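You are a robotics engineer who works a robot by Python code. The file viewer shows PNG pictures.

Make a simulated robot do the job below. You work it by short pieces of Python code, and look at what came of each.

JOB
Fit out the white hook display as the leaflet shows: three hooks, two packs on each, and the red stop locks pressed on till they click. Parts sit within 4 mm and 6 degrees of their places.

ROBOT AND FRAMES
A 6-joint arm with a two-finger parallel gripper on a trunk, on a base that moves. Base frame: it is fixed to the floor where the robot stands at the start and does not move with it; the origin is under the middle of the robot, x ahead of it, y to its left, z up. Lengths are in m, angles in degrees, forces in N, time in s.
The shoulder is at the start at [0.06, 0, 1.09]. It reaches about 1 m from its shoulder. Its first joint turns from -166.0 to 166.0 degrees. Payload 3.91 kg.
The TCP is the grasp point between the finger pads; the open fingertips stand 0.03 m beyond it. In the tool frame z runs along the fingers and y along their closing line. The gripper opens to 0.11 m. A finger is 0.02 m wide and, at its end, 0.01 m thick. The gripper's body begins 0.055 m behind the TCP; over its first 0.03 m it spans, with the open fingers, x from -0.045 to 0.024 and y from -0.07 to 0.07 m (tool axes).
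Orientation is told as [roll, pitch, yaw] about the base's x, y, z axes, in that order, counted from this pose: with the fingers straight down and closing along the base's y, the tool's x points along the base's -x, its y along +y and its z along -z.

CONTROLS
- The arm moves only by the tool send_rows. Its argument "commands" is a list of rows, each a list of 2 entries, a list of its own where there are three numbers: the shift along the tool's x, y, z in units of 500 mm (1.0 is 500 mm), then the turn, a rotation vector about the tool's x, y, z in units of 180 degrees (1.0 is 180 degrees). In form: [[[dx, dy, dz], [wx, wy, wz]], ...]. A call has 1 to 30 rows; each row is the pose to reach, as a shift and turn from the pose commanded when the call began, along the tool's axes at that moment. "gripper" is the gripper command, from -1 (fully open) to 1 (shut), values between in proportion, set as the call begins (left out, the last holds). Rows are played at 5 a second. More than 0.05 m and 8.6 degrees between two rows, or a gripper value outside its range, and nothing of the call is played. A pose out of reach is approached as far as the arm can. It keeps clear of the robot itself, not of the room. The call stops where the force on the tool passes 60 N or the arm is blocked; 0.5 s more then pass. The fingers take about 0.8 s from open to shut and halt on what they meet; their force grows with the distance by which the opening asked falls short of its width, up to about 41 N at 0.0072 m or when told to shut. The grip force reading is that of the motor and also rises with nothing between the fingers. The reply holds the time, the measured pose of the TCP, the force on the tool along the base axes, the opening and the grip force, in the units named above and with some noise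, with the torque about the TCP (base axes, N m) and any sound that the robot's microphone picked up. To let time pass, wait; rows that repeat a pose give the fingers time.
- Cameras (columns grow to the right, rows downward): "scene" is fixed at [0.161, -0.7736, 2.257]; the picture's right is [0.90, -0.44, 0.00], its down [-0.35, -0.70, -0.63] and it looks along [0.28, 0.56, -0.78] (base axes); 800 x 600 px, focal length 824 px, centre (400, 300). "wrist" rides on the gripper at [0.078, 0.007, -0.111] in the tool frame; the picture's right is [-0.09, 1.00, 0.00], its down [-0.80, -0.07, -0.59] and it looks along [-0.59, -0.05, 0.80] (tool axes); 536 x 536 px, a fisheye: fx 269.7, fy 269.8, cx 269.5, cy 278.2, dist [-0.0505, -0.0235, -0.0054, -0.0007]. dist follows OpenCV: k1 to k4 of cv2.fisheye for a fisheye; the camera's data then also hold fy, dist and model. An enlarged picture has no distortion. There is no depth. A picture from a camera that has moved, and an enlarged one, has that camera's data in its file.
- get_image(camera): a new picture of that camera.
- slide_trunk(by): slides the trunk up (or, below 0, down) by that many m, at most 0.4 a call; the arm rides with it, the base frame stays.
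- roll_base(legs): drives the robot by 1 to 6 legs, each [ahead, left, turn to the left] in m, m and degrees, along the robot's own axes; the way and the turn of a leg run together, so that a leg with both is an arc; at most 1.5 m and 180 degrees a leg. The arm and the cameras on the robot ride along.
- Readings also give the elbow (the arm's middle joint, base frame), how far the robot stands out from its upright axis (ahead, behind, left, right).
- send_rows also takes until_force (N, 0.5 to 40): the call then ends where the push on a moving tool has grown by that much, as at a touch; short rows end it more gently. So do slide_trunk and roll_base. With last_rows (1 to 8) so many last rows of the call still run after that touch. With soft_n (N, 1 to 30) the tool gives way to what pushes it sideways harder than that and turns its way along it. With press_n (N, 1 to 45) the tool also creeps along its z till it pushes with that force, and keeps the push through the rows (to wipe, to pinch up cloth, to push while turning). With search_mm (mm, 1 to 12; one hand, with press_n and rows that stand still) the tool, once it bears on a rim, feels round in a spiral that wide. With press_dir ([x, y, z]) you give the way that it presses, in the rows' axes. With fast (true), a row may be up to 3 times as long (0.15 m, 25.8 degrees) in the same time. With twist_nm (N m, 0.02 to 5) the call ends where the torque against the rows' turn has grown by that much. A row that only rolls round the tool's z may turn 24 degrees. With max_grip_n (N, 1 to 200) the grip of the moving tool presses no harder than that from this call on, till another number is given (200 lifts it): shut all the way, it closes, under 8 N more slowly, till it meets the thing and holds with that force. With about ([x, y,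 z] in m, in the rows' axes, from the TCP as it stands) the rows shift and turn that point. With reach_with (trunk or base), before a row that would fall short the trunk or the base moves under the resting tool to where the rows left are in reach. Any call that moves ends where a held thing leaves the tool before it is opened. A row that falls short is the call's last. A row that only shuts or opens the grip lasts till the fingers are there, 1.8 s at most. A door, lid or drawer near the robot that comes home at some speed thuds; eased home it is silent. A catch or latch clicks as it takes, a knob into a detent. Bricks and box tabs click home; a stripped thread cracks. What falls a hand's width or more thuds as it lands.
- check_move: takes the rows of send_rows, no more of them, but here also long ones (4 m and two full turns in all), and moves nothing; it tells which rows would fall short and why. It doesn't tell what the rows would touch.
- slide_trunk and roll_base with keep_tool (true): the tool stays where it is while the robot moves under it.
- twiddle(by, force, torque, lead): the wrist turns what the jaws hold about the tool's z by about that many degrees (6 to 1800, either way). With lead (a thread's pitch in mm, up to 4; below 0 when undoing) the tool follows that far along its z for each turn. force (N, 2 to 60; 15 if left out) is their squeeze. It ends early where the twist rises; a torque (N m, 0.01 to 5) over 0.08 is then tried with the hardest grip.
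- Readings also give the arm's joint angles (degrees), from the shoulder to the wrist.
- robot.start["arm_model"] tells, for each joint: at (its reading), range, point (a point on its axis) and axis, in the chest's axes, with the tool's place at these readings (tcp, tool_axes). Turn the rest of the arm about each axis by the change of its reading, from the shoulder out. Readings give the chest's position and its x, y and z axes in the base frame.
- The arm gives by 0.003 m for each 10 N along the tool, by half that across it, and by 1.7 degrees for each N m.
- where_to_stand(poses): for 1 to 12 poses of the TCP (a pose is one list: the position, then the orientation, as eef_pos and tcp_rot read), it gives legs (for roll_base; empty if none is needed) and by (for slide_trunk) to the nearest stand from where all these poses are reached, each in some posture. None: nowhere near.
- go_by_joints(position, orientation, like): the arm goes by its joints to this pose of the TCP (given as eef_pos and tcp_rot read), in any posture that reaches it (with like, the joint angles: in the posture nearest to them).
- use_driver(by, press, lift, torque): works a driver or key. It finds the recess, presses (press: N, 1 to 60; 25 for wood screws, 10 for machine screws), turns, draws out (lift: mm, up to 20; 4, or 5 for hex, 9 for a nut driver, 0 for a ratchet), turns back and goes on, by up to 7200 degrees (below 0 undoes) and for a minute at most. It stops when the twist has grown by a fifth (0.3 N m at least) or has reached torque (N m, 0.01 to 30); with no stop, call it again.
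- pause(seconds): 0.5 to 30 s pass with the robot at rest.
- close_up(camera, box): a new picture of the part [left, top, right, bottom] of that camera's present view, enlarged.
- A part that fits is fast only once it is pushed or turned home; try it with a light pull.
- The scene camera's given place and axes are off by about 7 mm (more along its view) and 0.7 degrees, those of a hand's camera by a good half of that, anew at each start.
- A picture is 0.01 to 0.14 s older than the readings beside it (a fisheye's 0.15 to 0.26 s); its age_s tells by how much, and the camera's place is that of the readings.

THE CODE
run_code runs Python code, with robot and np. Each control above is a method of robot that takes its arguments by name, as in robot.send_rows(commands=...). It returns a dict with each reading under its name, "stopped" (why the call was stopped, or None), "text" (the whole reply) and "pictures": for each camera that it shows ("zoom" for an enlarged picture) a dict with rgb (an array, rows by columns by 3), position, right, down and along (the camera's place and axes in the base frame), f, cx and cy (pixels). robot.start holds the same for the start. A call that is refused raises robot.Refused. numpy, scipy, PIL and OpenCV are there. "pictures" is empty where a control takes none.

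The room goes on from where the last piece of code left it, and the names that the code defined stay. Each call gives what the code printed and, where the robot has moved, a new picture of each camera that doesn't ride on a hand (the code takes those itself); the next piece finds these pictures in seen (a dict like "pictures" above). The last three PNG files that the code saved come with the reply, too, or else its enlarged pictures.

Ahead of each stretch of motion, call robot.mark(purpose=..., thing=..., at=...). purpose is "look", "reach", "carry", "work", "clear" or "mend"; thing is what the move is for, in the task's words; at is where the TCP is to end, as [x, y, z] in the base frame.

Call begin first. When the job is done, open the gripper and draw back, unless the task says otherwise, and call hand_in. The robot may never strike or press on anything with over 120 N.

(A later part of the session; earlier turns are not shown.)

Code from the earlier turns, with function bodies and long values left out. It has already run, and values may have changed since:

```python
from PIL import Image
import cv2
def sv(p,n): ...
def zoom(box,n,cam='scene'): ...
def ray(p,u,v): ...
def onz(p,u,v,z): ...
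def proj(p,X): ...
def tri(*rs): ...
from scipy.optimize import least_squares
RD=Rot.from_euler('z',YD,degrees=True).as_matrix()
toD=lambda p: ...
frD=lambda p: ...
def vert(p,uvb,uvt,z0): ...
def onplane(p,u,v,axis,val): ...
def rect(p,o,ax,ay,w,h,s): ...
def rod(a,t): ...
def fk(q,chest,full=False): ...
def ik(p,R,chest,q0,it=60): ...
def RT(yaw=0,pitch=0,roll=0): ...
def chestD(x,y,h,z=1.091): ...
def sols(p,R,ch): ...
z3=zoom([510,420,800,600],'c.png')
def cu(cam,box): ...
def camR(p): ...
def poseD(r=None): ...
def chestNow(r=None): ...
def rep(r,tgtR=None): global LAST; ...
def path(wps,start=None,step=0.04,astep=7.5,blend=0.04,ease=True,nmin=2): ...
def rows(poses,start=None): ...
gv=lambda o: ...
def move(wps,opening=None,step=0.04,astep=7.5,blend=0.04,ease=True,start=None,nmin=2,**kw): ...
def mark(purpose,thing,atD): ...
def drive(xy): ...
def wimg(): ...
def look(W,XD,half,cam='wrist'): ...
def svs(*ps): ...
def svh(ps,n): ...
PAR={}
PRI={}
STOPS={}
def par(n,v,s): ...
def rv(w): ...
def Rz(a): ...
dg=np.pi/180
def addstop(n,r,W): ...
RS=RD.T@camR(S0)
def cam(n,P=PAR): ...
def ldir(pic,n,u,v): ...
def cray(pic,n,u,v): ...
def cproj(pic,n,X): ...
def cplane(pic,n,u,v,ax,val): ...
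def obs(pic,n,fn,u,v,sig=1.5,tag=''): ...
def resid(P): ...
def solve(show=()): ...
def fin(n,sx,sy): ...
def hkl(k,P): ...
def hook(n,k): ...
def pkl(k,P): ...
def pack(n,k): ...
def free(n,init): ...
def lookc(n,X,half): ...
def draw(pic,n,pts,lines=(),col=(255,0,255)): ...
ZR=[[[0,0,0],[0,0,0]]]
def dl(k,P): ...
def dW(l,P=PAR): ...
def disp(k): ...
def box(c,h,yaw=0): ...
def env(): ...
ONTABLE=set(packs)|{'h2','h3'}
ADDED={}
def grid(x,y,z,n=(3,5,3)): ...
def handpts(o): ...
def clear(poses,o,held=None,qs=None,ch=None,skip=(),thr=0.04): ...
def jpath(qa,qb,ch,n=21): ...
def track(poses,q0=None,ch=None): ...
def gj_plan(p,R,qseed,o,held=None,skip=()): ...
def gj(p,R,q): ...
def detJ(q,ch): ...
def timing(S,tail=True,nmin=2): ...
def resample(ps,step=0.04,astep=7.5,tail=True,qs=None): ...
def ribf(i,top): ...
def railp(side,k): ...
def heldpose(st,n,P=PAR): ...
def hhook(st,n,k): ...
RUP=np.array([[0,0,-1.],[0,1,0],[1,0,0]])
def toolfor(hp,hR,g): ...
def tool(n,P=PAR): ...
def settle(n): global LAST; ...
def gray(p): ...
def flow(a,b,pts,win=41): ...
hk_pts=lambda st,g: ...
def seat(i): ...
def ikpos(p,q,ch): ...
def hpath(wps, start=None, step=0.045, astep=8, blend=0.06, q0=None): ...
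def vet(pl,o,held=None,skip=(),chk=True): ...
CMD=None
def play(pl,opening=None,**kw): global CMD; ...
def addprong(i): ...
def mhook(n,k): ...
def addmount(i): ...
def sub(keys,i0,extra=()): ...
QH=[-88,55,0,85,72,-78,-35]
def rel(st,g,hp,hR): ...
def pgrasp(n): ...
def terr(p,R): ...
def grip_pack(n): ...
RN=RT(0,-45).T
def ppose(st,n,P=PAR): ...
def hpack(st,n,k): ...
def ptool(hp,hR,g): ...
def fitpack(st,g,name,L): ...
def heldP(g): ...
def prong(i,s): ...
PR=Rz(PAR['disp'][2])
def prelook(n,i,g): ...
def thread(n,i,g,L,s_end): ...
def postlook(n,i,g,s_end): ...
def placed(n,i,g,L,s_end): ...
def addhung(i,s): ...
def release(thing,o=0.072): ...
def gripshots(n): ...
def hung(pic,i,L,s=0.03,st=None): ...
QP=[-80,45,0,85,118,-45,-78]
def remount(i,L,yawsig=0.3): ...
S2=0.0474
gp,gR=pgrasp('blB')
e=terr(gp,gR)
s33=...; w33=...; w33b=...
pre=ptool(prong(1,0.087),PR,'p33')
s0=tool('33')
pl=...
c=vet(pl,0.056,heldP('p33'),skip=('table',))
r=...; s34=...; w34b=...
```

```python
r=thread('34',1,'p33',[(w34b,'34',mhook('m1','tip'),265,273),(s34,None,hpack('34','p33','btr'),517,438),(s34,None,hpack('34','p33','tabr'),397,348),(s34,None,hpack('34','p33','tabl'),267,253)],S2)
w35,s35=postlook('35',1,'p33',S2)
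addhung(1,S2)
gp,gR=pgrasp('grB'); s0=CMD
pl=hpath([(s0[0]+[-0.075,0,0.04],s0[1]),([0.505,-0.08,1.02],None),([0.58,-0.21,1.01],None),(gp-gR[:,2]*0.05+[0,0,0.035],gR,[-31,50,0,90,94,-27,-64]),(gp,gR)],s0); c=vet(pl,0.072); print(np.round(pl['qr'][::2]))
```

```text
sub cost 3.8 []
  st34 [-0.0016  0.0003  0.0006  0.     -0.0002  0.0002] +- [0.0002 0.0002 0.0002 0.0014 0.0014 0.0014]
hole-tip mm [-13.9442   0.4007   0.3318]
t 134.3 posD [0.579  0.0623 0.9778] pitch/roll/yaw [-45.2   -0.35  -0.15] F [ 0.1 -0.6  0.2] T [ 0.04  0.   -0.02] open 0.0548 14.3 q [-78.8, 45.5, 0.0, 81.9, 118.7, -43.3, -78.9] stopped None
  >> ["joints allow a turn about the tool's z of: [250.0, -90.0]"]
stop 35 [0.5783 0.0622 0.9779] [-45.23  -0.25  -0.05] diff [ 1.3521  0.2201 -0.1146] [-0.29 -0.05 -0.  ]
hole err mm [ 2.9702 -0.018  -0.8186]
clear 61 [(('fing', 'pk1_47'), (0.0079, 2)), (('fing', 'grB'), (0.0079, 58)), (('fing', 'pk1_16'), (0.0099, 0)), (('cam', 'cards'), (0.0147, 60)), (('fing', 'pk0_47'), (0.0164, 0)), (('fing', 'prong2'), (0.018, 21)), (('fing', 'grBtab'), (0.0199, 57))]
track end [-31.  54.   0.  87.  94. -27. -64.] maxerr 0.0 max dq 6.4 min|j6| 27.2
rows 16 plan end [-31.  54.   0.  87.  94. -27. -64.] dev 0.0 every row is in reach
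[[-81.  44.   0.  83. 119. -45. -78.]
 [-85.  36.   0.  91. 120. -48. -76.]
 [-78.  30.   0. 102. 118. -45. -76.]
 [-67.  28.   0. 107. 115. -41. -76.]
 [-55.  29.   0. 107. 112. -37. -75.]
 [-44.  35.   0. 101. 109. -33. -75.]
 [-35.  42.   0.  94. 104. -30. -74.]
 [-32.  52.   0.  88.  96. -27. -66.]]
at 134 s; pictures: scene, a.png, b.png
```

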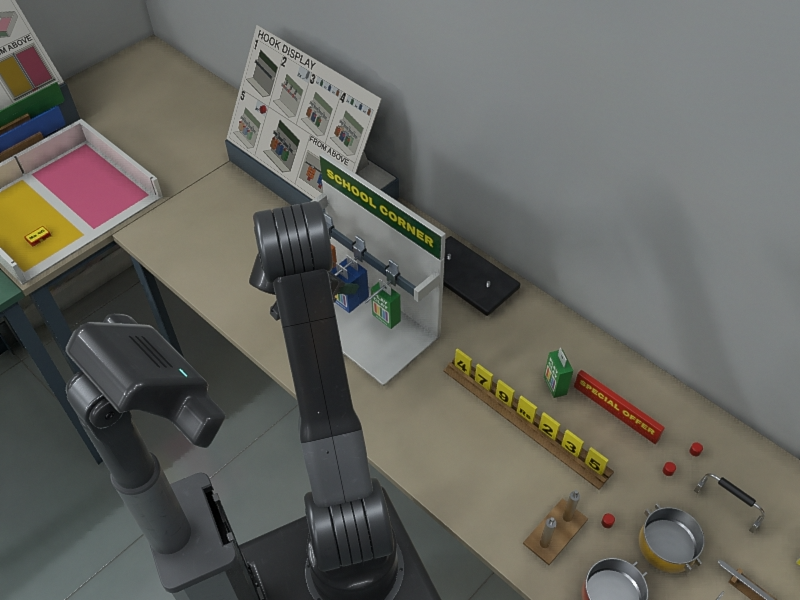

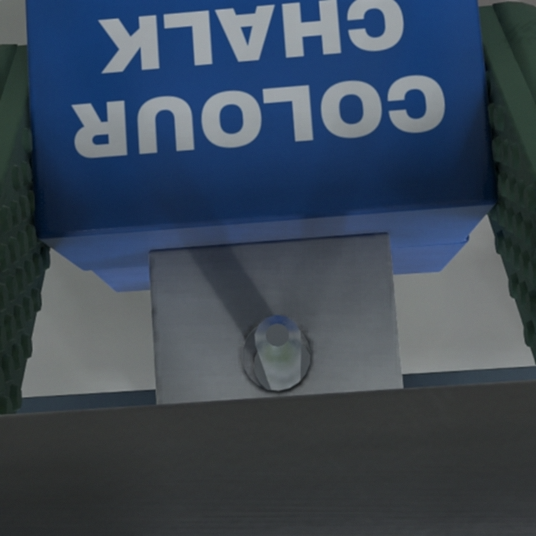

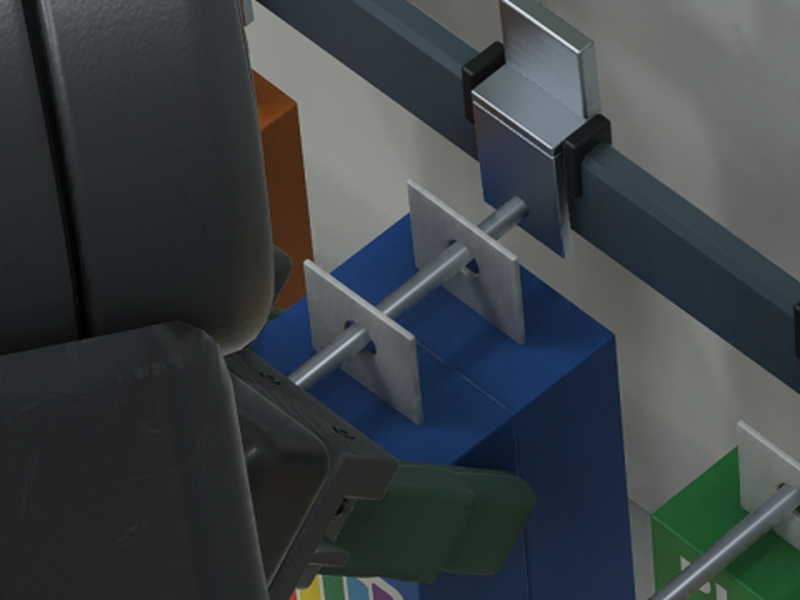

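```python
release('blue pack')
mark('reach','green pack',gp); r=play(pl); e=terr(gp,gR)
if abs(e[1])<0.003 and not r['stopped']: w36,w36b,s36=gripshots('36')
```

```text
t 135.1 posD [0.5771 0.0613 0.9782] pitch/roll/yaw [-45.7   0.   -0.2] F [0.2 0.8 0.4] T [-0.03  0.01 -0.02] open 0.0719 0.1 q [-79.0, 45.6, 0.0, 82.1, 118.0, -43.2, -77.9] stopped None
  >> ['mean force: [0.13, -0.1, -0.32]', "joints allow a turn about the tool's z of: [250.0, -90.0]"]
t 139.3 posD [ 0.7725 -0.362   0.8912] pitch/roll/yaw [-45.1   -0.07 -29.87] F [-0.1  0.5 -0.5] T [ 0.02 -0.01 -0.02] open 0.0719 0.1 q [-30.9, 53.4, 0.0, 86.6, 94.4, -27.0, -64.6] stopped None
  >> ["joints allow a turn about the tool's z of: [230.0, -110.0]"]
tool err mm [-2.8131  0.3702  1.2952]
t 140.8 posD [ 0.7724 -0.3615  0.8914] pitch/roll/yaw [-45.    -0.07 -30.27] F [0.1 0.3 0.5] T [ 0.    0.   -0.04] open 0.0547 15.5 q [-30.9, 53.4, 0.0, 86.6, 94.8, -27.1, -64.9] stopped None
  >> ['mean force: [0.28, -0.14, -0.13]', "joints allow a turn about the tool's z of: [230.0, -110.0]"]
stop 36 [ 0.7722 -0.3623  0.8908] [-45.03   0.01 -30.21] diff [0.2177 1.5848 1.2483] [-0.2  -0.06  0.01]
at 141 s; pictures: scene, a.png, b.png
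```

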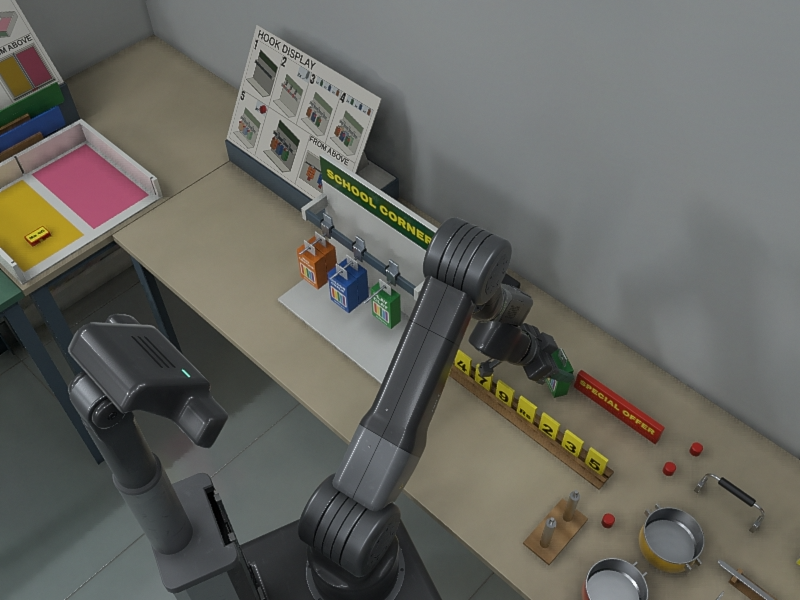

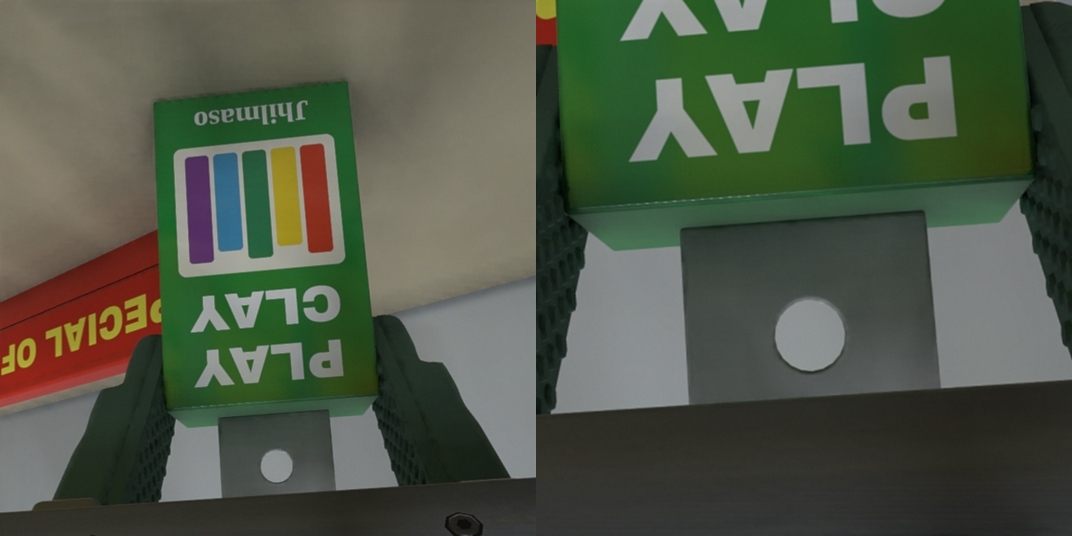

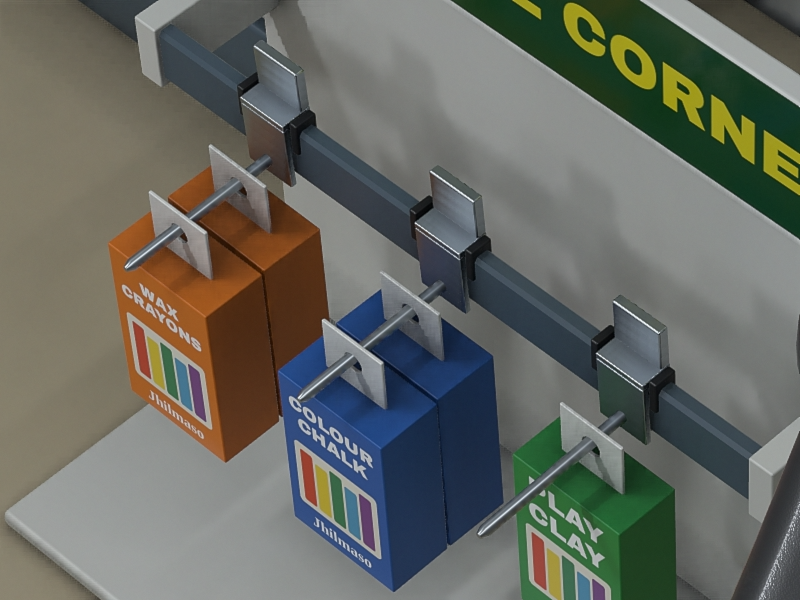

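```python
hung(s36,1,[('ftl',278,370),('ftr',380,451),('btr',437,405),('fbr',394,592),('fbl',297,516),('tabl',322,320),('tabr',383,367)])
fitpack('36','p36','grB',[(w36,'fbl',348,80),(w36,'fbr',154,101),(w36b,'ftl',498,176),(w36b,'ftr',32,211),(w36b,'btl',465,222),(w36b,'btr',77,251),(w36b,'hole',274,334)])
ONTABLE.discard('grB')
pre=ptool(prong(2,0.087),PR,'p36'); s0=tool('36')
pl=hpath([(s0[0]+[0,0,0.04],s0[1]),(s0[0]+[-0.01,0,0.125],None),([0.57,-0.21,1.005],None),([0.50,-0.10,0.985],None),(pre[0]+[-0.028,0,0],pre[1],QP),pre],s0); c=vet(pl,0.056,heldP('p36'),skip=('table',))
print('tilt',max(np.degrees(np.arccos((R@RN)[2,2])) for p,R in pl['dense']),'low',np.round([(p+heldP('p36')@R.T)[:,2].min() for p,R in pl['poses']],3))
if c>0.0105:
    mark('carry','green pack',ptool(prong(2,S2),PR,'p36')[0])
    r=play(pl); w37,w37b,s37=prelook('37',2,'p36')
```

```text
hung 1 s,y mm [48.3718 -2.0004] roll,pitch,yaw [ 1.  -1.2 -0.2] rms 1.2
expected [-0.0188  0.     -0.0001]
sub cost 9.3 []
  p36 [-0.0191  0.      0.0005 -0.0002  0.0065  0.0016] +- [0.0003 0.0001 0.0005 0.0058 0.0057 0.0043]
clear 61 [(('held', 'prong2'), (0.0118, 60)), (('cam', 'cards'), (0.0128, 0)), (('held', 'red'), (0.0175, 5)), (('fing', 'prong2'), (0.0294, 60)), (('fing', 'pk1_47'), (0.0309, 60)), (('fing', 'red'), (0.0347, 0)), (('body', 'cards'), (0.0373, 0))]
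track end [-78.  38.   0.  98. 109. -39. -67.] maxerr 0.0 max dq 6.4 min|j6| 27.1
rows 15 plan end [-78.  38.   0.  98. 109. -39. -67.] dev 0.0 every row is in reach
tilt nan low [0.817 0.85  0.891 0.917 0.92  0.919 0.917 0.916 0.912 0.906 0.9   0.894 0.89  0.889 0.889]
t 144.8 posD [ 0.5383 -0.0328  0.98  ] pitch/roll/yaw [-45.3   -0.07  -0.47] F [ 0.9  0.1 -0.7] T [-0.01  0.04 -0.03] open 0.0549 14.9 q [-77.8, 37.7, 0.0, 98.4, 109.2, -39.1, -67.0] stopped None
  >> ["joints allow a turn about the tool's z of: [240.0, -100.0]"]
['mean force: [-0.87, -0.22, -0.84]']
stop 37 [ 0.5381 -0.0328  0.9795] [-45.32  -0.02  -0.22] diff [ 0.457  -0.0544  1.2932] [-0.01 -0.04  0.15]
pred hole,tip [array([267., 266.]), array([273., 284.])] hole-tip mm [-12.9145  -0.0786  -0.3851]
at 145 s; pictures: scene, a.png, b.png
```

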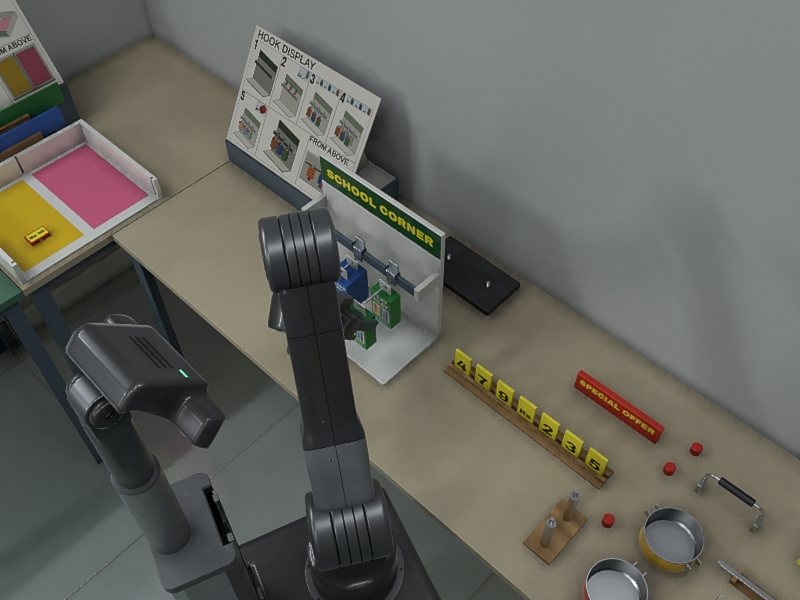

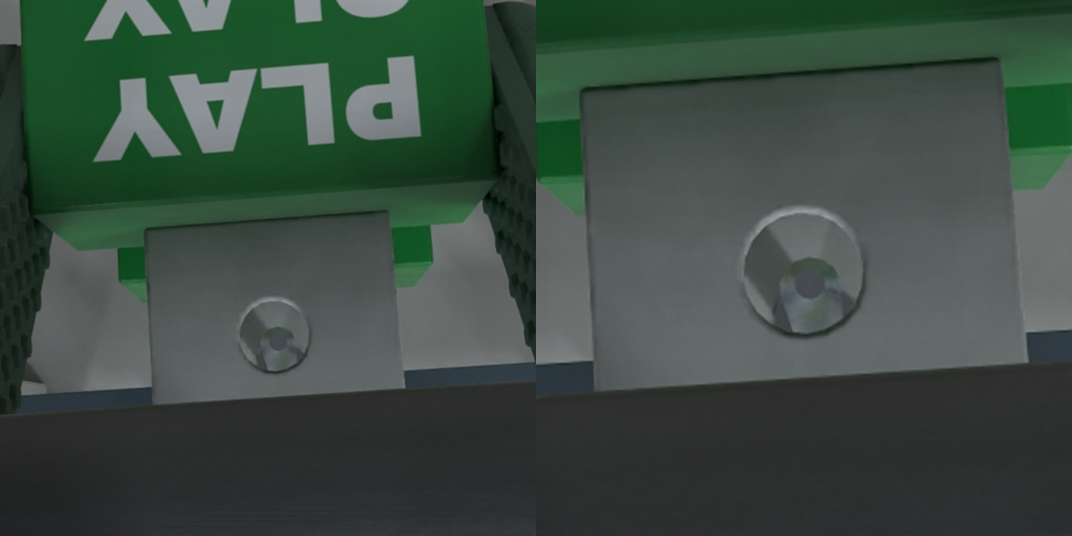

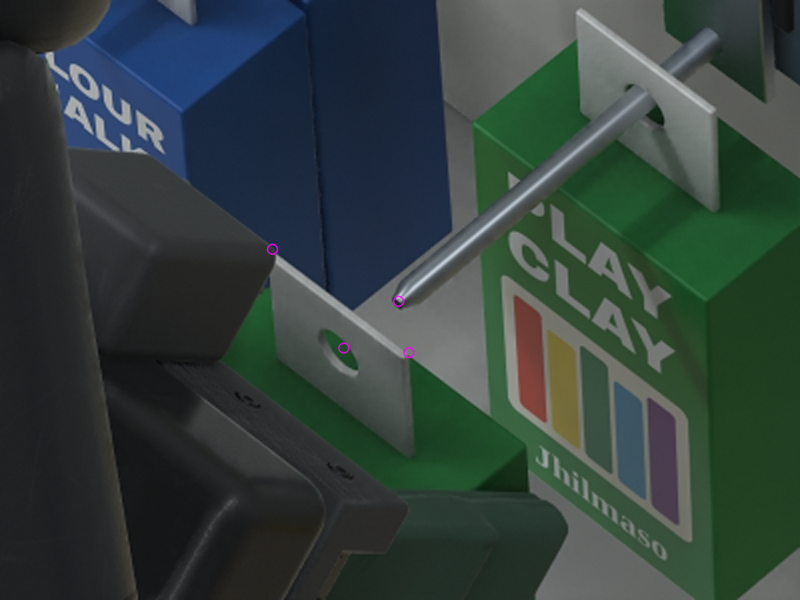

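```python
r=thread('37',2,'p36',[(w37b,'37',mhook('m2','tip'),274,283),(s37,None,hpack('37','p36','btr'),526,446),(s37,None,hpack('37','p36','tabr'),405,357)],S2)
w38,s38=postlook('38',2,'p36',S2)
addhung(2,S2)
sl_=[cu('scene',[u-20,v-15,u+20,v+15]) for u,v in [(608,521),(669,468),(696,449)]]
svh([np.asarray(p['rgb'])[100:500,200:600] for p in sl_],'c.png')
def redcont(pic,near=None):
    a=cv2.GaussianBlur(np.asarray(pic['rgb']).astype(np.float32),(0,0),1.0); R,G,B=a[...,0],a[...,1],a[...,2]
    m=((R>1.65*G)&(R>1.65*B)&(G<1.0*B+0.13*R+3)&(R>18)).astype(np.uint8); m=cv2.morphologyEx(m,cv2.MORPH_OPEN,np.ones((3,3)))
    cs=[c for c in cv2.findContours(m,cv2.RETR_EXTERNAL,cv2.CHAIN_APPROX_NONE)[0] if cv2.contourArea(c)>500]
    c=max(cs,key=cv2.contourArea) if near is None else min(cs,key=lambda c:np.linalg.norm(c[:,0].mean(0)-near))
    return c[:,0].astype(float)+0.5
from scipy.spatial import ConvexHull
def vproj(pic,n,X,P=None):
    o,R=cam(n,P or PAR); M=np.array([pic['right'],pic['down'],pic['along']])@RD@(RS if n is None else STOPS[n]['Rc'])@R.T; c=(X-o)@M.T
    return np.c_[pic['cx']+pic['f']*c[:,0]/c[:,2],pic['cy']+pic['f']*c[:,1]/c[:,2]]
TH=np.linspace(0,2*np.pi,48,endpoint=False)
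def lockpts(dim):
    r,H,c=dim; return np.vstack([np.c_[rr*np.cos(TH),rr*np.sin(TH),np.full(48,z)] for rr,z in [(r,0),(r,H-c),(r-c,H)]])
def sdist(uv,C): 
    E=ConvexHull(uv).equations; return (C@E[:,:2].T+E[:,2]).max(1)+0.5
Cs=[redcont(p,[400,300])[::4] for p in sl_]
x0=np.r_[np.concatenate([cplane(p,None,*c.mean(0),2,0.81)[:2] for p,c in zip(sl_,Cs)]),0.011,0.02,0.0015]
f=lambda x:np.concatenate([sdist(vproj(p,None,lockpts(x[6:])+[x[2*i],x[2*i+1],PAR['zt'][0]]),c) for i,(p,c) in enumerate(zip(sl_,Cs))])
q=least_squares(f,x0,x_scale=0.001,loss='soft_l1'); print(q.x,np.sqrt(np.mean(q.fun**2))); LK=q.x[:6].reshape(3,2)
```

```text
sub cost 0.5 []
  st37 [-0.0008 -0.0001  0.0001 -0.     -0.0001 -0.    ] +- [0.0003 0.0001 0.0002 0.0014 0.0014 0.0014]
hole-tip mm [-13.5035  -0.1525  -0.2816]
t 147.6 posD [ 0.5804 -0.0325  0.9781] pitch/roll/yaw [-45.3   -0.07  -0.17] F [-0.4  0.  -1. ] T [0.03 0.02 0.01] open 0.0549 15.5 q [-73.0, 39.4, 0.0, 94.8, 109.7, -36.6, -72.0] stopped None
  >> ["joints allow a turn about the tool's z of: [240.0, -100.0]"]
stop 38 [ 0.5805 -0.0329  0.9778] [-45.27  -0.09  -0.17] diff [-0.0658  0.8453  0.5249] [ 0.03  0.06 -0.04]
hole err mm [ 1.6349 -0.1113 -3.0716]
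[ 0.6028 -0.6225  0.7727 -0.6486  0.8457 -0.6647  0.0106  0.0218  0.0028] 2.013619668264909
at 148 s; pictures: scene, a.png, b.png, c.png
```

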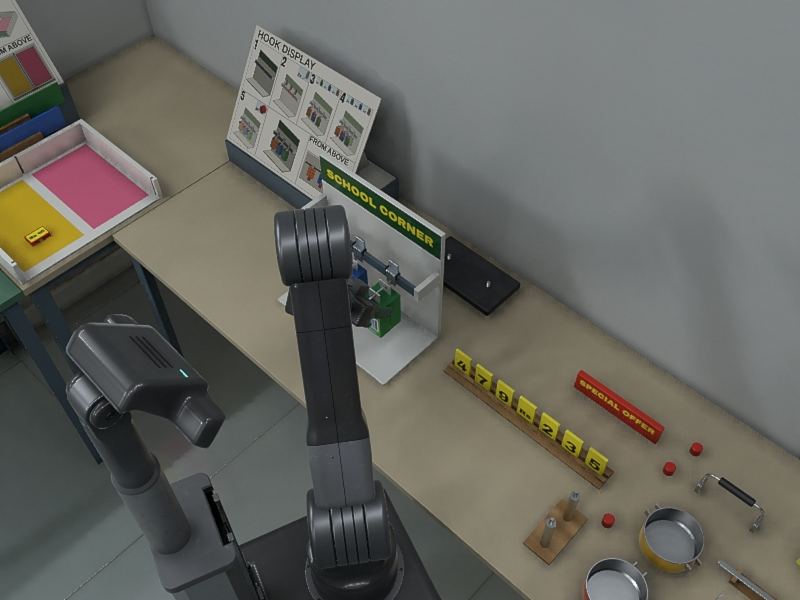

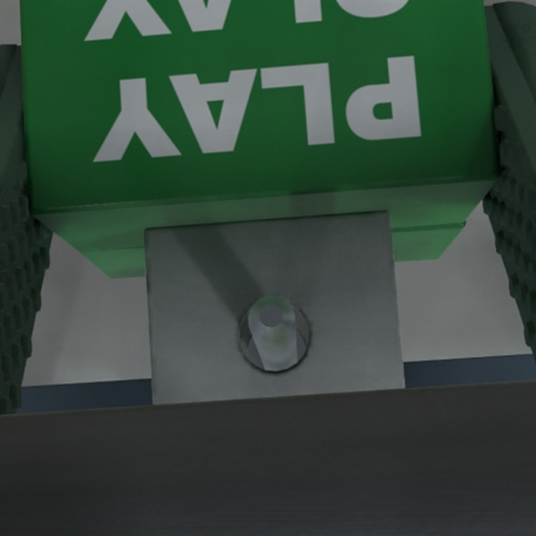

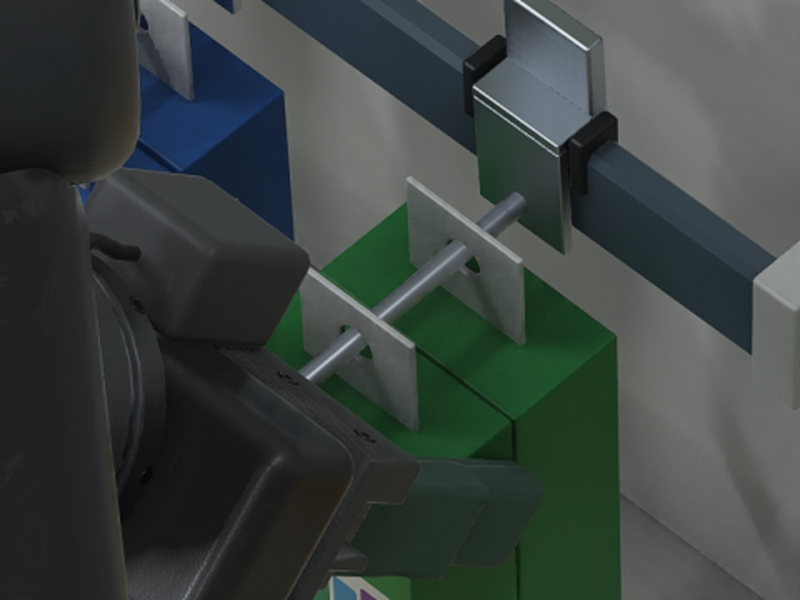

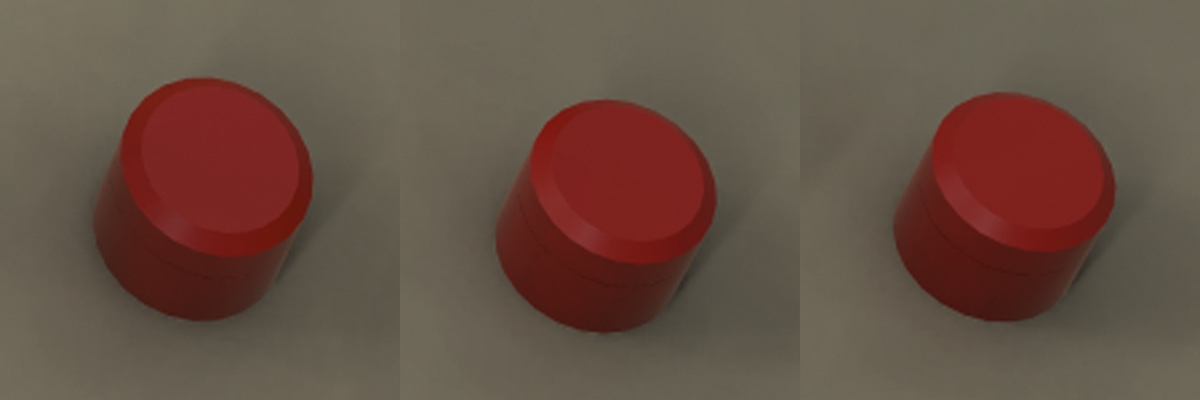

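```python
print(cplane(z3,None,452,425,2,0.86),cplane(z3,None,372,405,2,0.86),cplane(z3,None,378,352,2,0.86),cplane(z3,None,360,450,2,0.805),cplane(z3,None,517,303,2,0.80),cplane(z3,None,214,379,2,0.808))
ADDED['handle']=box([0.78,-0.775,0.83],[0.02,0.075,0.03]); ADDED['pegbase']=box([0.523,-0.563,0.804],[0.06,0.03,0.004])
ZL=PAR['zt'][0]+0.032
gp,gR=np.r_[LK[0],ZL],RT(-15); s0=CMD
pl=hpath([(s0[0]+[-0.075,0,0.04],s0[1]),([0.53,-0.16,1.03],None),(gp+[0,0.03,0.16],gR,[4,50,0,85,0,45,-10]),(gp+[0,0,0.10],gR),(gp+[0,0,0.03],gR)],s0); c=vet(pl,0.05); print(np.round(pl['qr'][::2])); clear([(gp,gR)],0.036)
```

```text
[ 0.6324 -0.7299  0.86  ] [ 0.609  -0.6849  0.86  ] [ 0.643  -0.6678  0.86  ] [ 0.6054 -0.6922  0.805 ] [ 0.7724 -0.7133  0.8   ] [ 0.5793 -0.593   0.808 ]
clear 61 [(('fing', 'pk2_47'), (0.0, 0)), (('fing', 'pot'), (0.0, 60)), (('fing', 'pk2_16'), (0.0017, 0)), (('fing', 'tb2_47'), (0.009, 0)), (('fing', 'prong2'), (0.0155, 6)), (('fing', 'pot2'), (0.0156, 60)), (('body', 'post2'), (0.0224, 60))]
track end [ 3. 52.  0. 93.  0. 35. -9.] maxerr 0.0 max dq 10.4 min|j6| 0.5
rows 19 plan end [ 3. 52.  0. 93.  0. 35. -9.] dev 1.7 every row is in reach
[[-75.  38.   0.  96. 111. -38. -72.]
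 [-77.  28.   0. 106. 107. -37. -67.]
 [-65.  21.   0. 117.  90. -23. -57.]
 [-49.  17.   0. 122.  72.  -8. -47.]
 [-31.  18.   0. 121.  54.   6. -37.]
 [-16.  21.   0. 115.  36.  21. -26.]
 [ -7.  28.   0. 106.  19.  35. -16.]
 [ -1.  36.   0.  95.   3.  46.  -8.]
 [  2.  47.   0.  93.   0.  40.  -9.]
 [  3.  52.   0.  93.   0.  35.  -9.]]
clear 1 [(('fing', 'table'), (0.002, 0)), (('fing', 'pot'), (0.0066, 0)), (('body', 'cards'), (0.0119, 0)), (('fing', 'pegbase'), (0.0174, 0)), (('fing', 'pot2'), (0.0177, 0)), (('body', 'post2'), (0.0213, 0)), (('cam', 'post1'), (0.022, 0))]
at 148 s; pictures: scene
```

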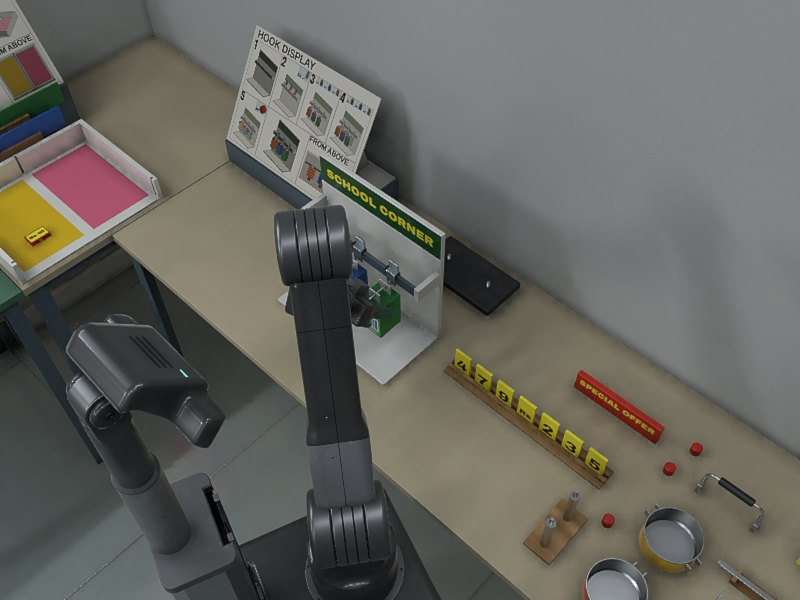

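```python
def hbest(wps,s0,**kw):
    ch=chestNow(); c=[hpath(wps,s0,step=s,astep=a,**kw) for s,a in [(0.045,8),(0.042,8),(0.045,7.3),(0.039,7.6)]]
    sc=[min(abs(detJ(q,ch)) for q in p['qr']) for p in c]; print('det',np.round(sc,4)); return c[int(np.argmax(sc))]
pl=hbest([(s0[0]+[-0.075,0,0.04],s0[1]),([0.53,-0.16,1.03],None),(gp+[0,0.03,0.14],gR,[4,50,0,85,0,45,-10]),(gp+[0,0,0.075],gR)],s0); c=vet(pl,0.072)
release('green pack')
mark('reach','red stop lock',gp); r=play(pl)
W39=settle('39'); w39=lookc('39',np.r_[LK[0],0.81],28); s39=cu('scene',[285,215,410,345])
svh([W39,w39],'a.png'); sv(s39,'b.png')
```

```text
det [0.0009 0.0008 0.0009 0.0006]
clear 61 [(('fing', 'pk2_47'), (0.0078, 2)), (('fing', 'pk2_16'), (0.0081, 0)), (('fing', 'pk1_47'), (0.0156, 0)), (('fing', 'pot'), (0.017, 60)), (('fing', 'tb2_47'), (0.02, 0)), (('fing', 'pk1_16'), (0.0212, 0)), (('fing', 'prong2'), (0.0212, 9))]
track end [ 3. 47.  0. 93.  0. 40. -9.] maxerr 0.0 max dq 8.8 min|j6| 3.4
rows 18 plan end [ 3. 47.  0. 93.  0. 40. -9.] dev 0.1 every row is in reach
t 148.4 posD [ 0.5821 -0.0322  0.9795] pitch/roll/yaw [-45.3   -0.14  -0.24] F [-0.7  0.1 -0.3] T [-0.    0.04  0.03] open 0.0721 0.0 q [-73.0, 39.4, 0.0, 94.6, 109.9, -36.7, -72.3] stopped None
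  >> ['mean force: [0.21, -0.04, -0.48]', "joints allow a turn about the tool's z of: [240.0, -100.0]"]
t 153.3 posD [ 0.6043 -0.6225  0.9084] pitch/roll/yaw [ -0.2  -0.3 -15.1] F [ 0.4 -0.1  0.2] T [ 0.    0.01 -0.03] open 0.0721 0.2 q [2.1, 46.8, 0.0, 93.1, -0.4, 39.9, -8.0] stopped None
  >> ["joints allow a turn about the tool's z of: [180.0, -160.0]"]
['mean force: [0.25, 0.31, 0.04]']
stop 39 [ 0.6044 -0.6224  0.9087] [ -0.23  -0.24 -15.05] diff [ 0.0973 -0.3176 -0.5627] [-0.13 -0.05 -0.1 ]
at 154 s; pictures: scene, a.png, b.png
```

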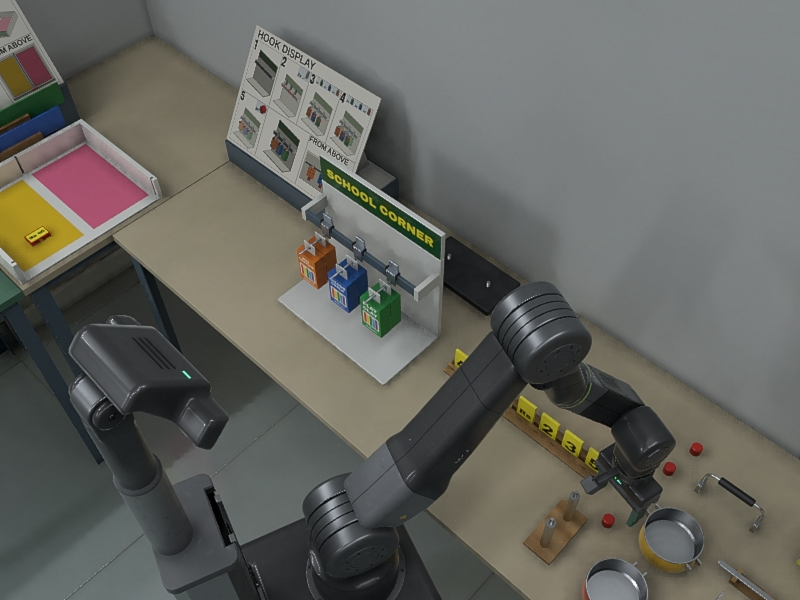

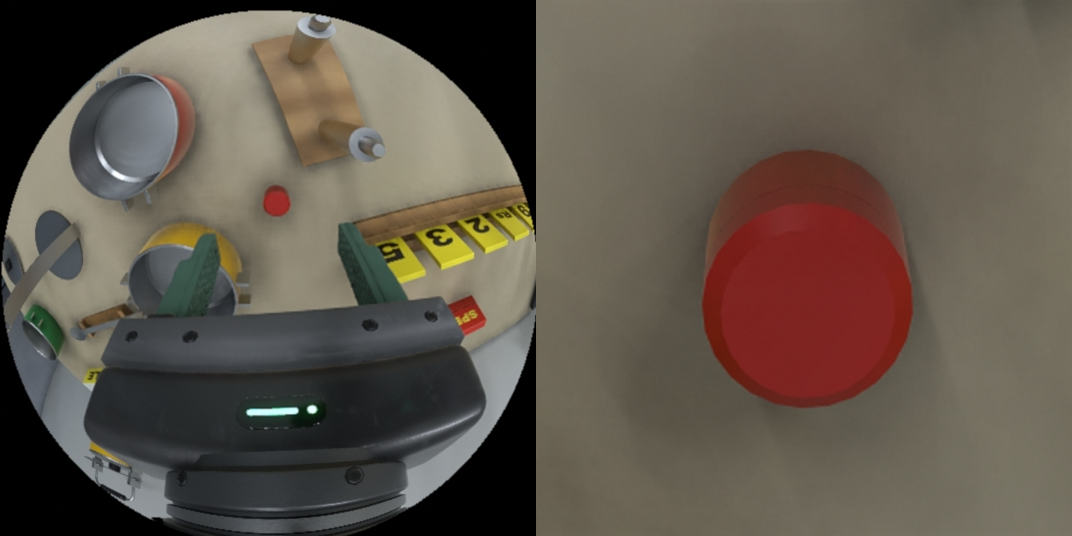

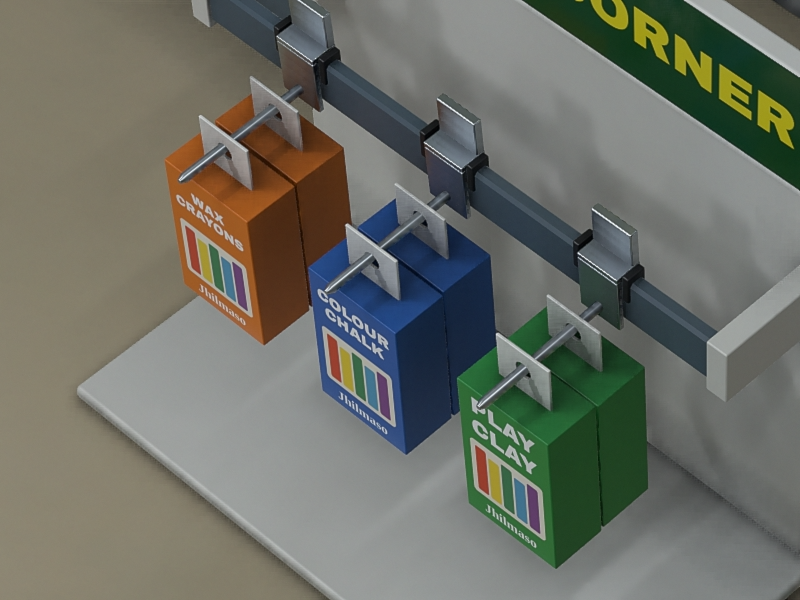

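```python
def redcont(pic,near=None,thr=0.15,hue=0.45):
    a=cv2.GaussianBlur(np.asarray(pic['rgb']).astype(np.float32),(0,0),0.8); R,G,B=a[...,0],a[...,1],a[...,2]
    m=(((R-G)/(R+G+1)>thr)&((G-B)<hue*(R-B))&(R>12)).astype(np.uint8); m=cv2.morphologyEx(m,cv2.MORPH_OPEN,np.ones((3,3)))
    cs=[c for c in cv2.findContours(m,cv2.RETR_EXTERNAL,cv2.CHAIN_APPROX_NONE)[0] if cv2.contourArea(c)>300]
    c=max(cs,key=cv2.contourArea) if near is None else min(cs,key=lambda c:np.linalg.norm(c[:,0].mean(0)-near))
    return c[:,0].astype(float)+0.5
LD=[0.011,0.02,0.002]
def locktable(pic,n,x0):
    C=redcont(pic,cproj(pic,n,np.r_[x0,0.81]))[::4]
    q=least_squares(lambda x:sdist(vproj(pic,n,lockpts(x[2:])+[x[0],x[1],PAR['zt'][0]]),C),np.r_[x0,LD],x_scale=.001,loss='soft_l1'); print('free',q.x,np.sqrt(np.mean(q.fun**2)))
    q=least_squares(lambda x:sdist(vproj(pic,n,lockpts(LD)+[x[0],x[1],PAR['zt'][0]]),C),x0,x_scale=.001,loss='soft_l1'); print('fixed',q.x,np.sqrt(np.mean(q.fun**2)),'was',x0); return q.x
xy=locktable(w39,'39',LK[0]); print('post top',tri(cray(W39,'39',378,151),cray(z3,None,182,302)))
gp=np.r_[xy,ZL]
pl=hpath([(gp+[0,0,0.04],gR),(gp,gR)],tool('39'),step=0.012,blend=0.01); c=vet(pl,0.036,chk=False)
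if np.linalg.norm(xy-LK[0])<0.004:
    r=play(pl,0.036); e=terr(gp,gR)
    if not r['stopped']:
        r=rep(robot.send_rows(commands=ZR,gripper=1.0,max_grip_n=200))
        LB=[240,205,315,280]
        W40=wimg(); addstop('40',r,W40); w40=cu('wrist',LB); sv(w40,'a.png')
```

```text
free [ 0.6032 -0.622   0.011   0.0238  0.0054] 0.7820056984320904
fixed [ 0.6033 -0.6221] 0.8284767248801541 was [ 0.6028 -0.6225]
post top (array([ 0.5595, -0.5612,  0.9099]), [np.float64(5.564982065717931e-05), np.float64(5.564982065737915e-05)])
clear 61 [(('fing', 'table'), (0.002, 60)), (('fing', 'pot'), (0.007, 60)), (('body', 'cards'), (0.0118, 60)), (('fing', 'pegbase'), (0.0178, 60)), (('fing', 'pot2'), (0.0182, 60)), (('body', 'post2'), (0.0216, 54)), (('cam', 'post1'), (0.022, 60))]
track end [ 2. 56.  0. 93. -0. 31. -8.] maxerr 0.0 max dq 1.3 min|j6| 31.0
rows 9 plan end [ 2. 56.  0. 93. -0. 31. -8.] dev 0.0 
t 155.9 posD [ 0.6026 -0.6212  0.8323] pitch/roll/yaw [  0.1   0.1 -15. ] F [-0.4  1.   0.1] T [ 0.03  0.03 -0.02] open 0.0358 0.1 q [2.4, 56.2, 0.0, 92.6, 0.2, 31.4, -8.7] stopped None
  >> ["joints allow a turn about the tool's z of: [180.0, -160.0]"]
tool err mm [ 0.8722  0.6476 -0.1733]
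t 156.5 posD [ 0.6026 -0.6209  0.8328] pitch/roll/yaw [  0.2   0.1 -15. ] F [-0.4  0.1  0.2] T [0.01 0.02 0.03] open 0.0205 41.2 q [2.3, 56.1, 0.0, 92.6, 0.2, 31.5, -8.7] stopped None
  >> ['mean force: [0.34, 0.13, 0.11]', "joints allow a turn about the tool's z of: [180.0, -160.0]"]
stop 40 [ 0.6021 -0.6218  0.8327] [  0.23   0.23 -15.  ] diff [1.1131 1.753  0.199 ] [-0.25  0.07 -0.  ]
at 157 s; pictures: scene, a.png
```

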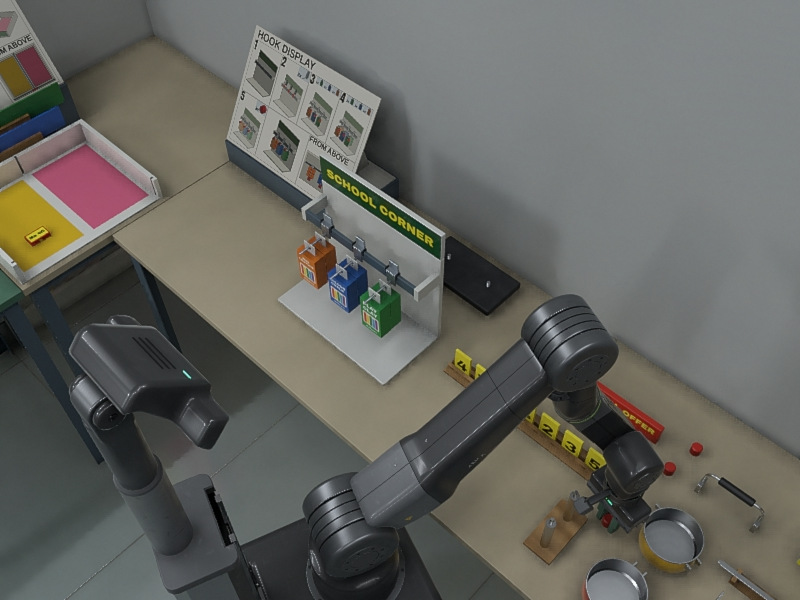

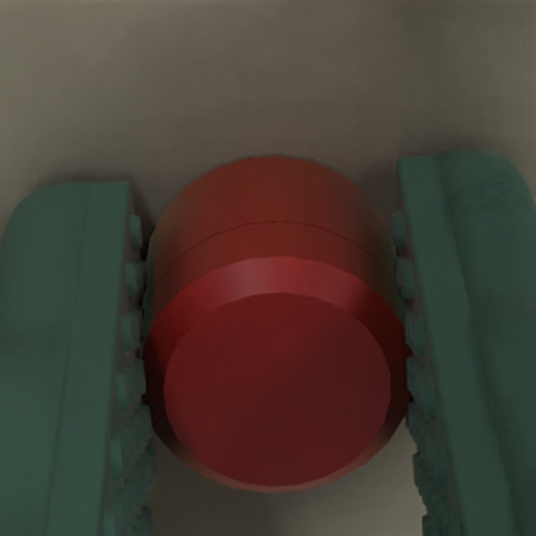

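```python
TH2=np.linspace(0,2*np.pi,180,endpoint=False)
CIRC={'rim':(0.011,0),'seam':(0.011,0.012),'ch':(0.011,0.018),'top':(0.009,0.02)}
def circ(k): r,z=CIRC[k]; return np.c_[r*np.cos(TH2),r*np.sin(TH2),np.full(180,z)]
def fitlock(st,g,pic,L,scene=None,tipobs=None,prior=None):
    m=np.array(prior if prior is not None else [0,0,0.0325,0,0,0]); s=np.array([.003,.0005,.001,.7*dg,4*dg,1e-4]); par(g,m,s); ms,ss=PRI['st'+st]
    def f(x):
        P=dict(PAR); P[g]=m+s*x[:6]; P['st'+st]=ms+ss*x[6:]; p,R=heldpose(st,g,P)
        out=[(sdist(vproj(pic,st,p+circ(k)@R.T,P),np.array(c,float))-0.5)/1.5 for k,c in L.items()]
        if scene is not None:
            for k,c in scene[1].items(): out.append((sdist(vproj(scene[0],None,p+circ(k)@R.T,P),np.array(c,float))-0.5)/2)
        if tipobs is not None:
            for pc,fn,u,v in tipobs: out.append((vproj(pc,st,fn(P)[None],P)[0]-[u,v])/2)
        return np.concatenate(out+[x])
    q=least_squares(f,np.zeros(12),loss='soft_l1',f_scale=2); PAR[g]=m+s*q.x[:6]; PAR['st'+st]=ms+ss*q.x[6:]
    print(g,PAR[g][:3]*1000,PAR[g][3:]/dg,'st',PAR['st'+st][:3]*1000,'res',q.fun[:-12].round(1))
def drawlock(pic,n,st,g,pts=()):
    p,R=heldpose(st,g); im=draw(pic,n,pts)
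    for k in ('rim','top'):
        for u in vproj(pic,n,p+circ(k)[::6]@R.T): cv2.circle(im,(int((u[0]-.5)*16),int((u[1]-.5)*16)),16,(0,255,255),-1,cv2.LINE_AA,4)
    return im
L40={'rim':[(270,155),(200,177),(340,174)],'ch':[(272,257),(277,492)],'top':[(275,293),(277,486),(164,392),(390,388)],'seam':[(272,222)]}
fitlock('40','l40',w40,L40)
Image.fromarray(drawlock(w40,'40','40','l40')).save('a.png')
for i,uv in enumerate([(180,181),(326,291),(478,407)]): print(cproj(s39,None,mhook('m%d'%i,'tip')(PAR)),uv)
def lockat(i,s,g): return toolfor(prong(i,s),rv(PAR['m%d'%i][3:])@RUP,g)
heldL=grid((-.011,.011),(-.011,.011),(.012,.033))
pre=lockat(2,0.0755+0.013,'l40'); s0=tool('40'); print(pre,np.round(sols(*pre,chestNow())))
pl=hbest([(s0[0]+[0,0,0.12],s0[1]),(s0[0]+[-0.01,0.06,0.17],None),([0.52,-0.2,1.01],None),(pre[0]+[-0.02,0,0],pre[1],QH),pre],s0); c=vet(pl,0.022,heldL,skip=('table',)); print(np.round(pl['qr'][::2]))
```

```text
l40 [-1.3655 -0.0402 32.0999] [ 0.1322  0.3449 -0.    ] st [-0.  0.  0.] res [ 0.8 -0.  -0.3  0.3  0.3  0.1  0.2 -0.4 -0.3 -0.4]
[179.0652 179.8725] (180, 181)
[325.4932 291.0183] (326, 291)
[478.6247 406.6657] (478, 407)
(array([ 0.5195, -0.0326,  0.9898]), array([[ 0.044 , -0.0004,  0.999 ],
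       [ 0.004 ,  1.    ,  0.0002],
       [-0.999 ,  0.004 ,  0.044 ]])) [[-95.  59.   0. 101.  74. -87. -19.]]
det [0.0019 0.0005 0.0006 0.0013]
clear 61 [(('held', 'prong2'), (0.0116, 60)), (('body', 'cards'), (0.0128, 0)), (('fing', 'pot'), (0.0139, 0)), (('fing', 'pegbase'), (0.0158, 0)), (('fing', 'prong2'), (0.0171, 60)), (('held', 'pegbase'), (0.0188, 0)), (('body', 'post2'), (0.0206, 0))]
track end [-95.  59.   0. 101.  74. -87. -19.] maxerr 0.0 max dq 11.0 min|j6| 2.3
rows 19 plan end [-95.  59.   0. 101.  74. -87. -19.] dev 0.0 every row is in reach
[[  2.  54.   0.  93.   0.  33.  -9.]
 [  2.  44.   0.  94.   1.  41.  -9.]
 [ -2.  31.   0. 104.   9.  31. -10.]
 [-12.  23.   0. 117.  20.  12. -11.]
 [-29.  21.   0. 126.  30.  -7. -13.]
 [-50.  23.   0. 131.  42. -27. -14.]
 [-72.  31.   0. 130.  53. -46. -16.]
 [-88.  43.   0. 122.  64. -66. -17.]
 [-96.  55.   0. 107.  73. -82. -19.]
 [-95.  59.   0. 101.  74. -87. -19.]]
at 157 s; pictures: scene, a.png
```

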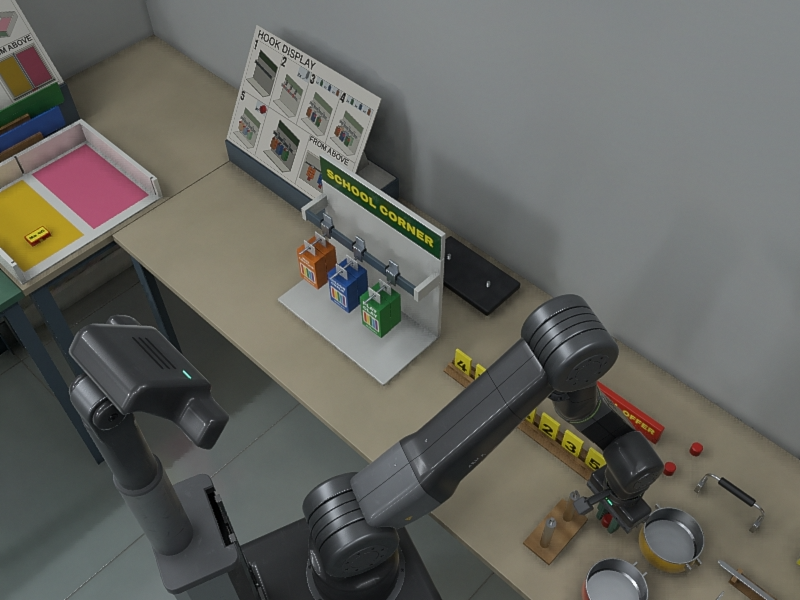

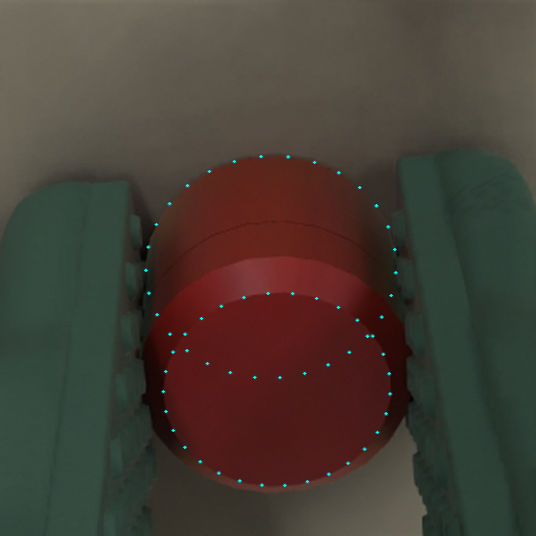

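```python
pre=lockat(2,0.0755+0.028,'l40')
pl=hbest([(s0[0]+[0,0,0.12],s0[1]),(s0[0]+[-0.01,0.06,0.17],None),([0.52,-0.2,1.01],None),(pre[0]+[-0.008,0,0],pre[1],QH),pre],s0); c=vet(pl,0.022,heldL,skip=('table',))
def locklook(n,i,g):
    W=settle(n); PRI['st'+n][1][:3]=0.0012; a=cu('wrist',LB); b=cu('wrist',[225,150,320,245]); s=lookc(None,prong(i,0.088),20)
    tip=mhook('m%d'%i,'tip')(PAR); svh([drawlock(a,n,n,g),b],'a.png'); Image.fromarray(drawlock(s,None,n,g,[tip])).save('b.png')
    print('pred tip',cproj(a,n,tip).round(),'mouth-tip',(heldpose(n,g)[0]-tip)*1000); return a,b,s
if c>0.01:
    mark('carry','red stop lock',lockat(2,0.064,'l40')[0])
    r=play(pl); w41,w41b,s41=locklook('41',2,'l40')
```

```text
det [0.0019 0.0002 0.0003 0.0016]
clear 61 [(('body', 'cards'), (0.0128, 0)), (('fing', 'pot'), (0.0139, 0)), (('fing', 'pegbase'), (0.0158, 0)), (('held', 'pegbase'), (0.0188, 0)), (('body', 'post2'), (0.0206, 0)), (('fing', 'pot2'), (0.0211, 0)), (('cam', 'post1'), (0.0231, 0))]
track end [-97.  59.   0. 101.  76. -88. -19.] maxerr 0.0 max dq 11.0 min|j6| 2.9
rows 19 plan end [-97.  59.   0. 101.  76. -88. -19.] dev 0.0 every row is in reach
t 161.4 posD [ 0.5045 -0.0324  0.9863] pitch/roll/yaw [-92.9    0.08   0.  ] F [ 0.1  0.5 -0.6] T [-0.02 -0.02  0.01] open 0.0205 40.4 q [-96.6, 59.2, 0.0, 101.6, 75.3, -88.0, -18.4] stopped None
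  >> ["joints allow a turn about the tool's z of: [190.0, -150.0]"]
['mean force: [-0.04, 0.31, 0.13]']
stop 41 [ 0.5046 -0.032   0.9855] [-92.91  -0.     0.03] diff [-0.2349 -0.8298  1.618 ] [-0.06 -0.03 -0.14]
pred tip [261. 166.] mouth-tip [-28.1971   0.6588  -4.5825]
at 162 s; pictures: scene, a.png, b.png
```

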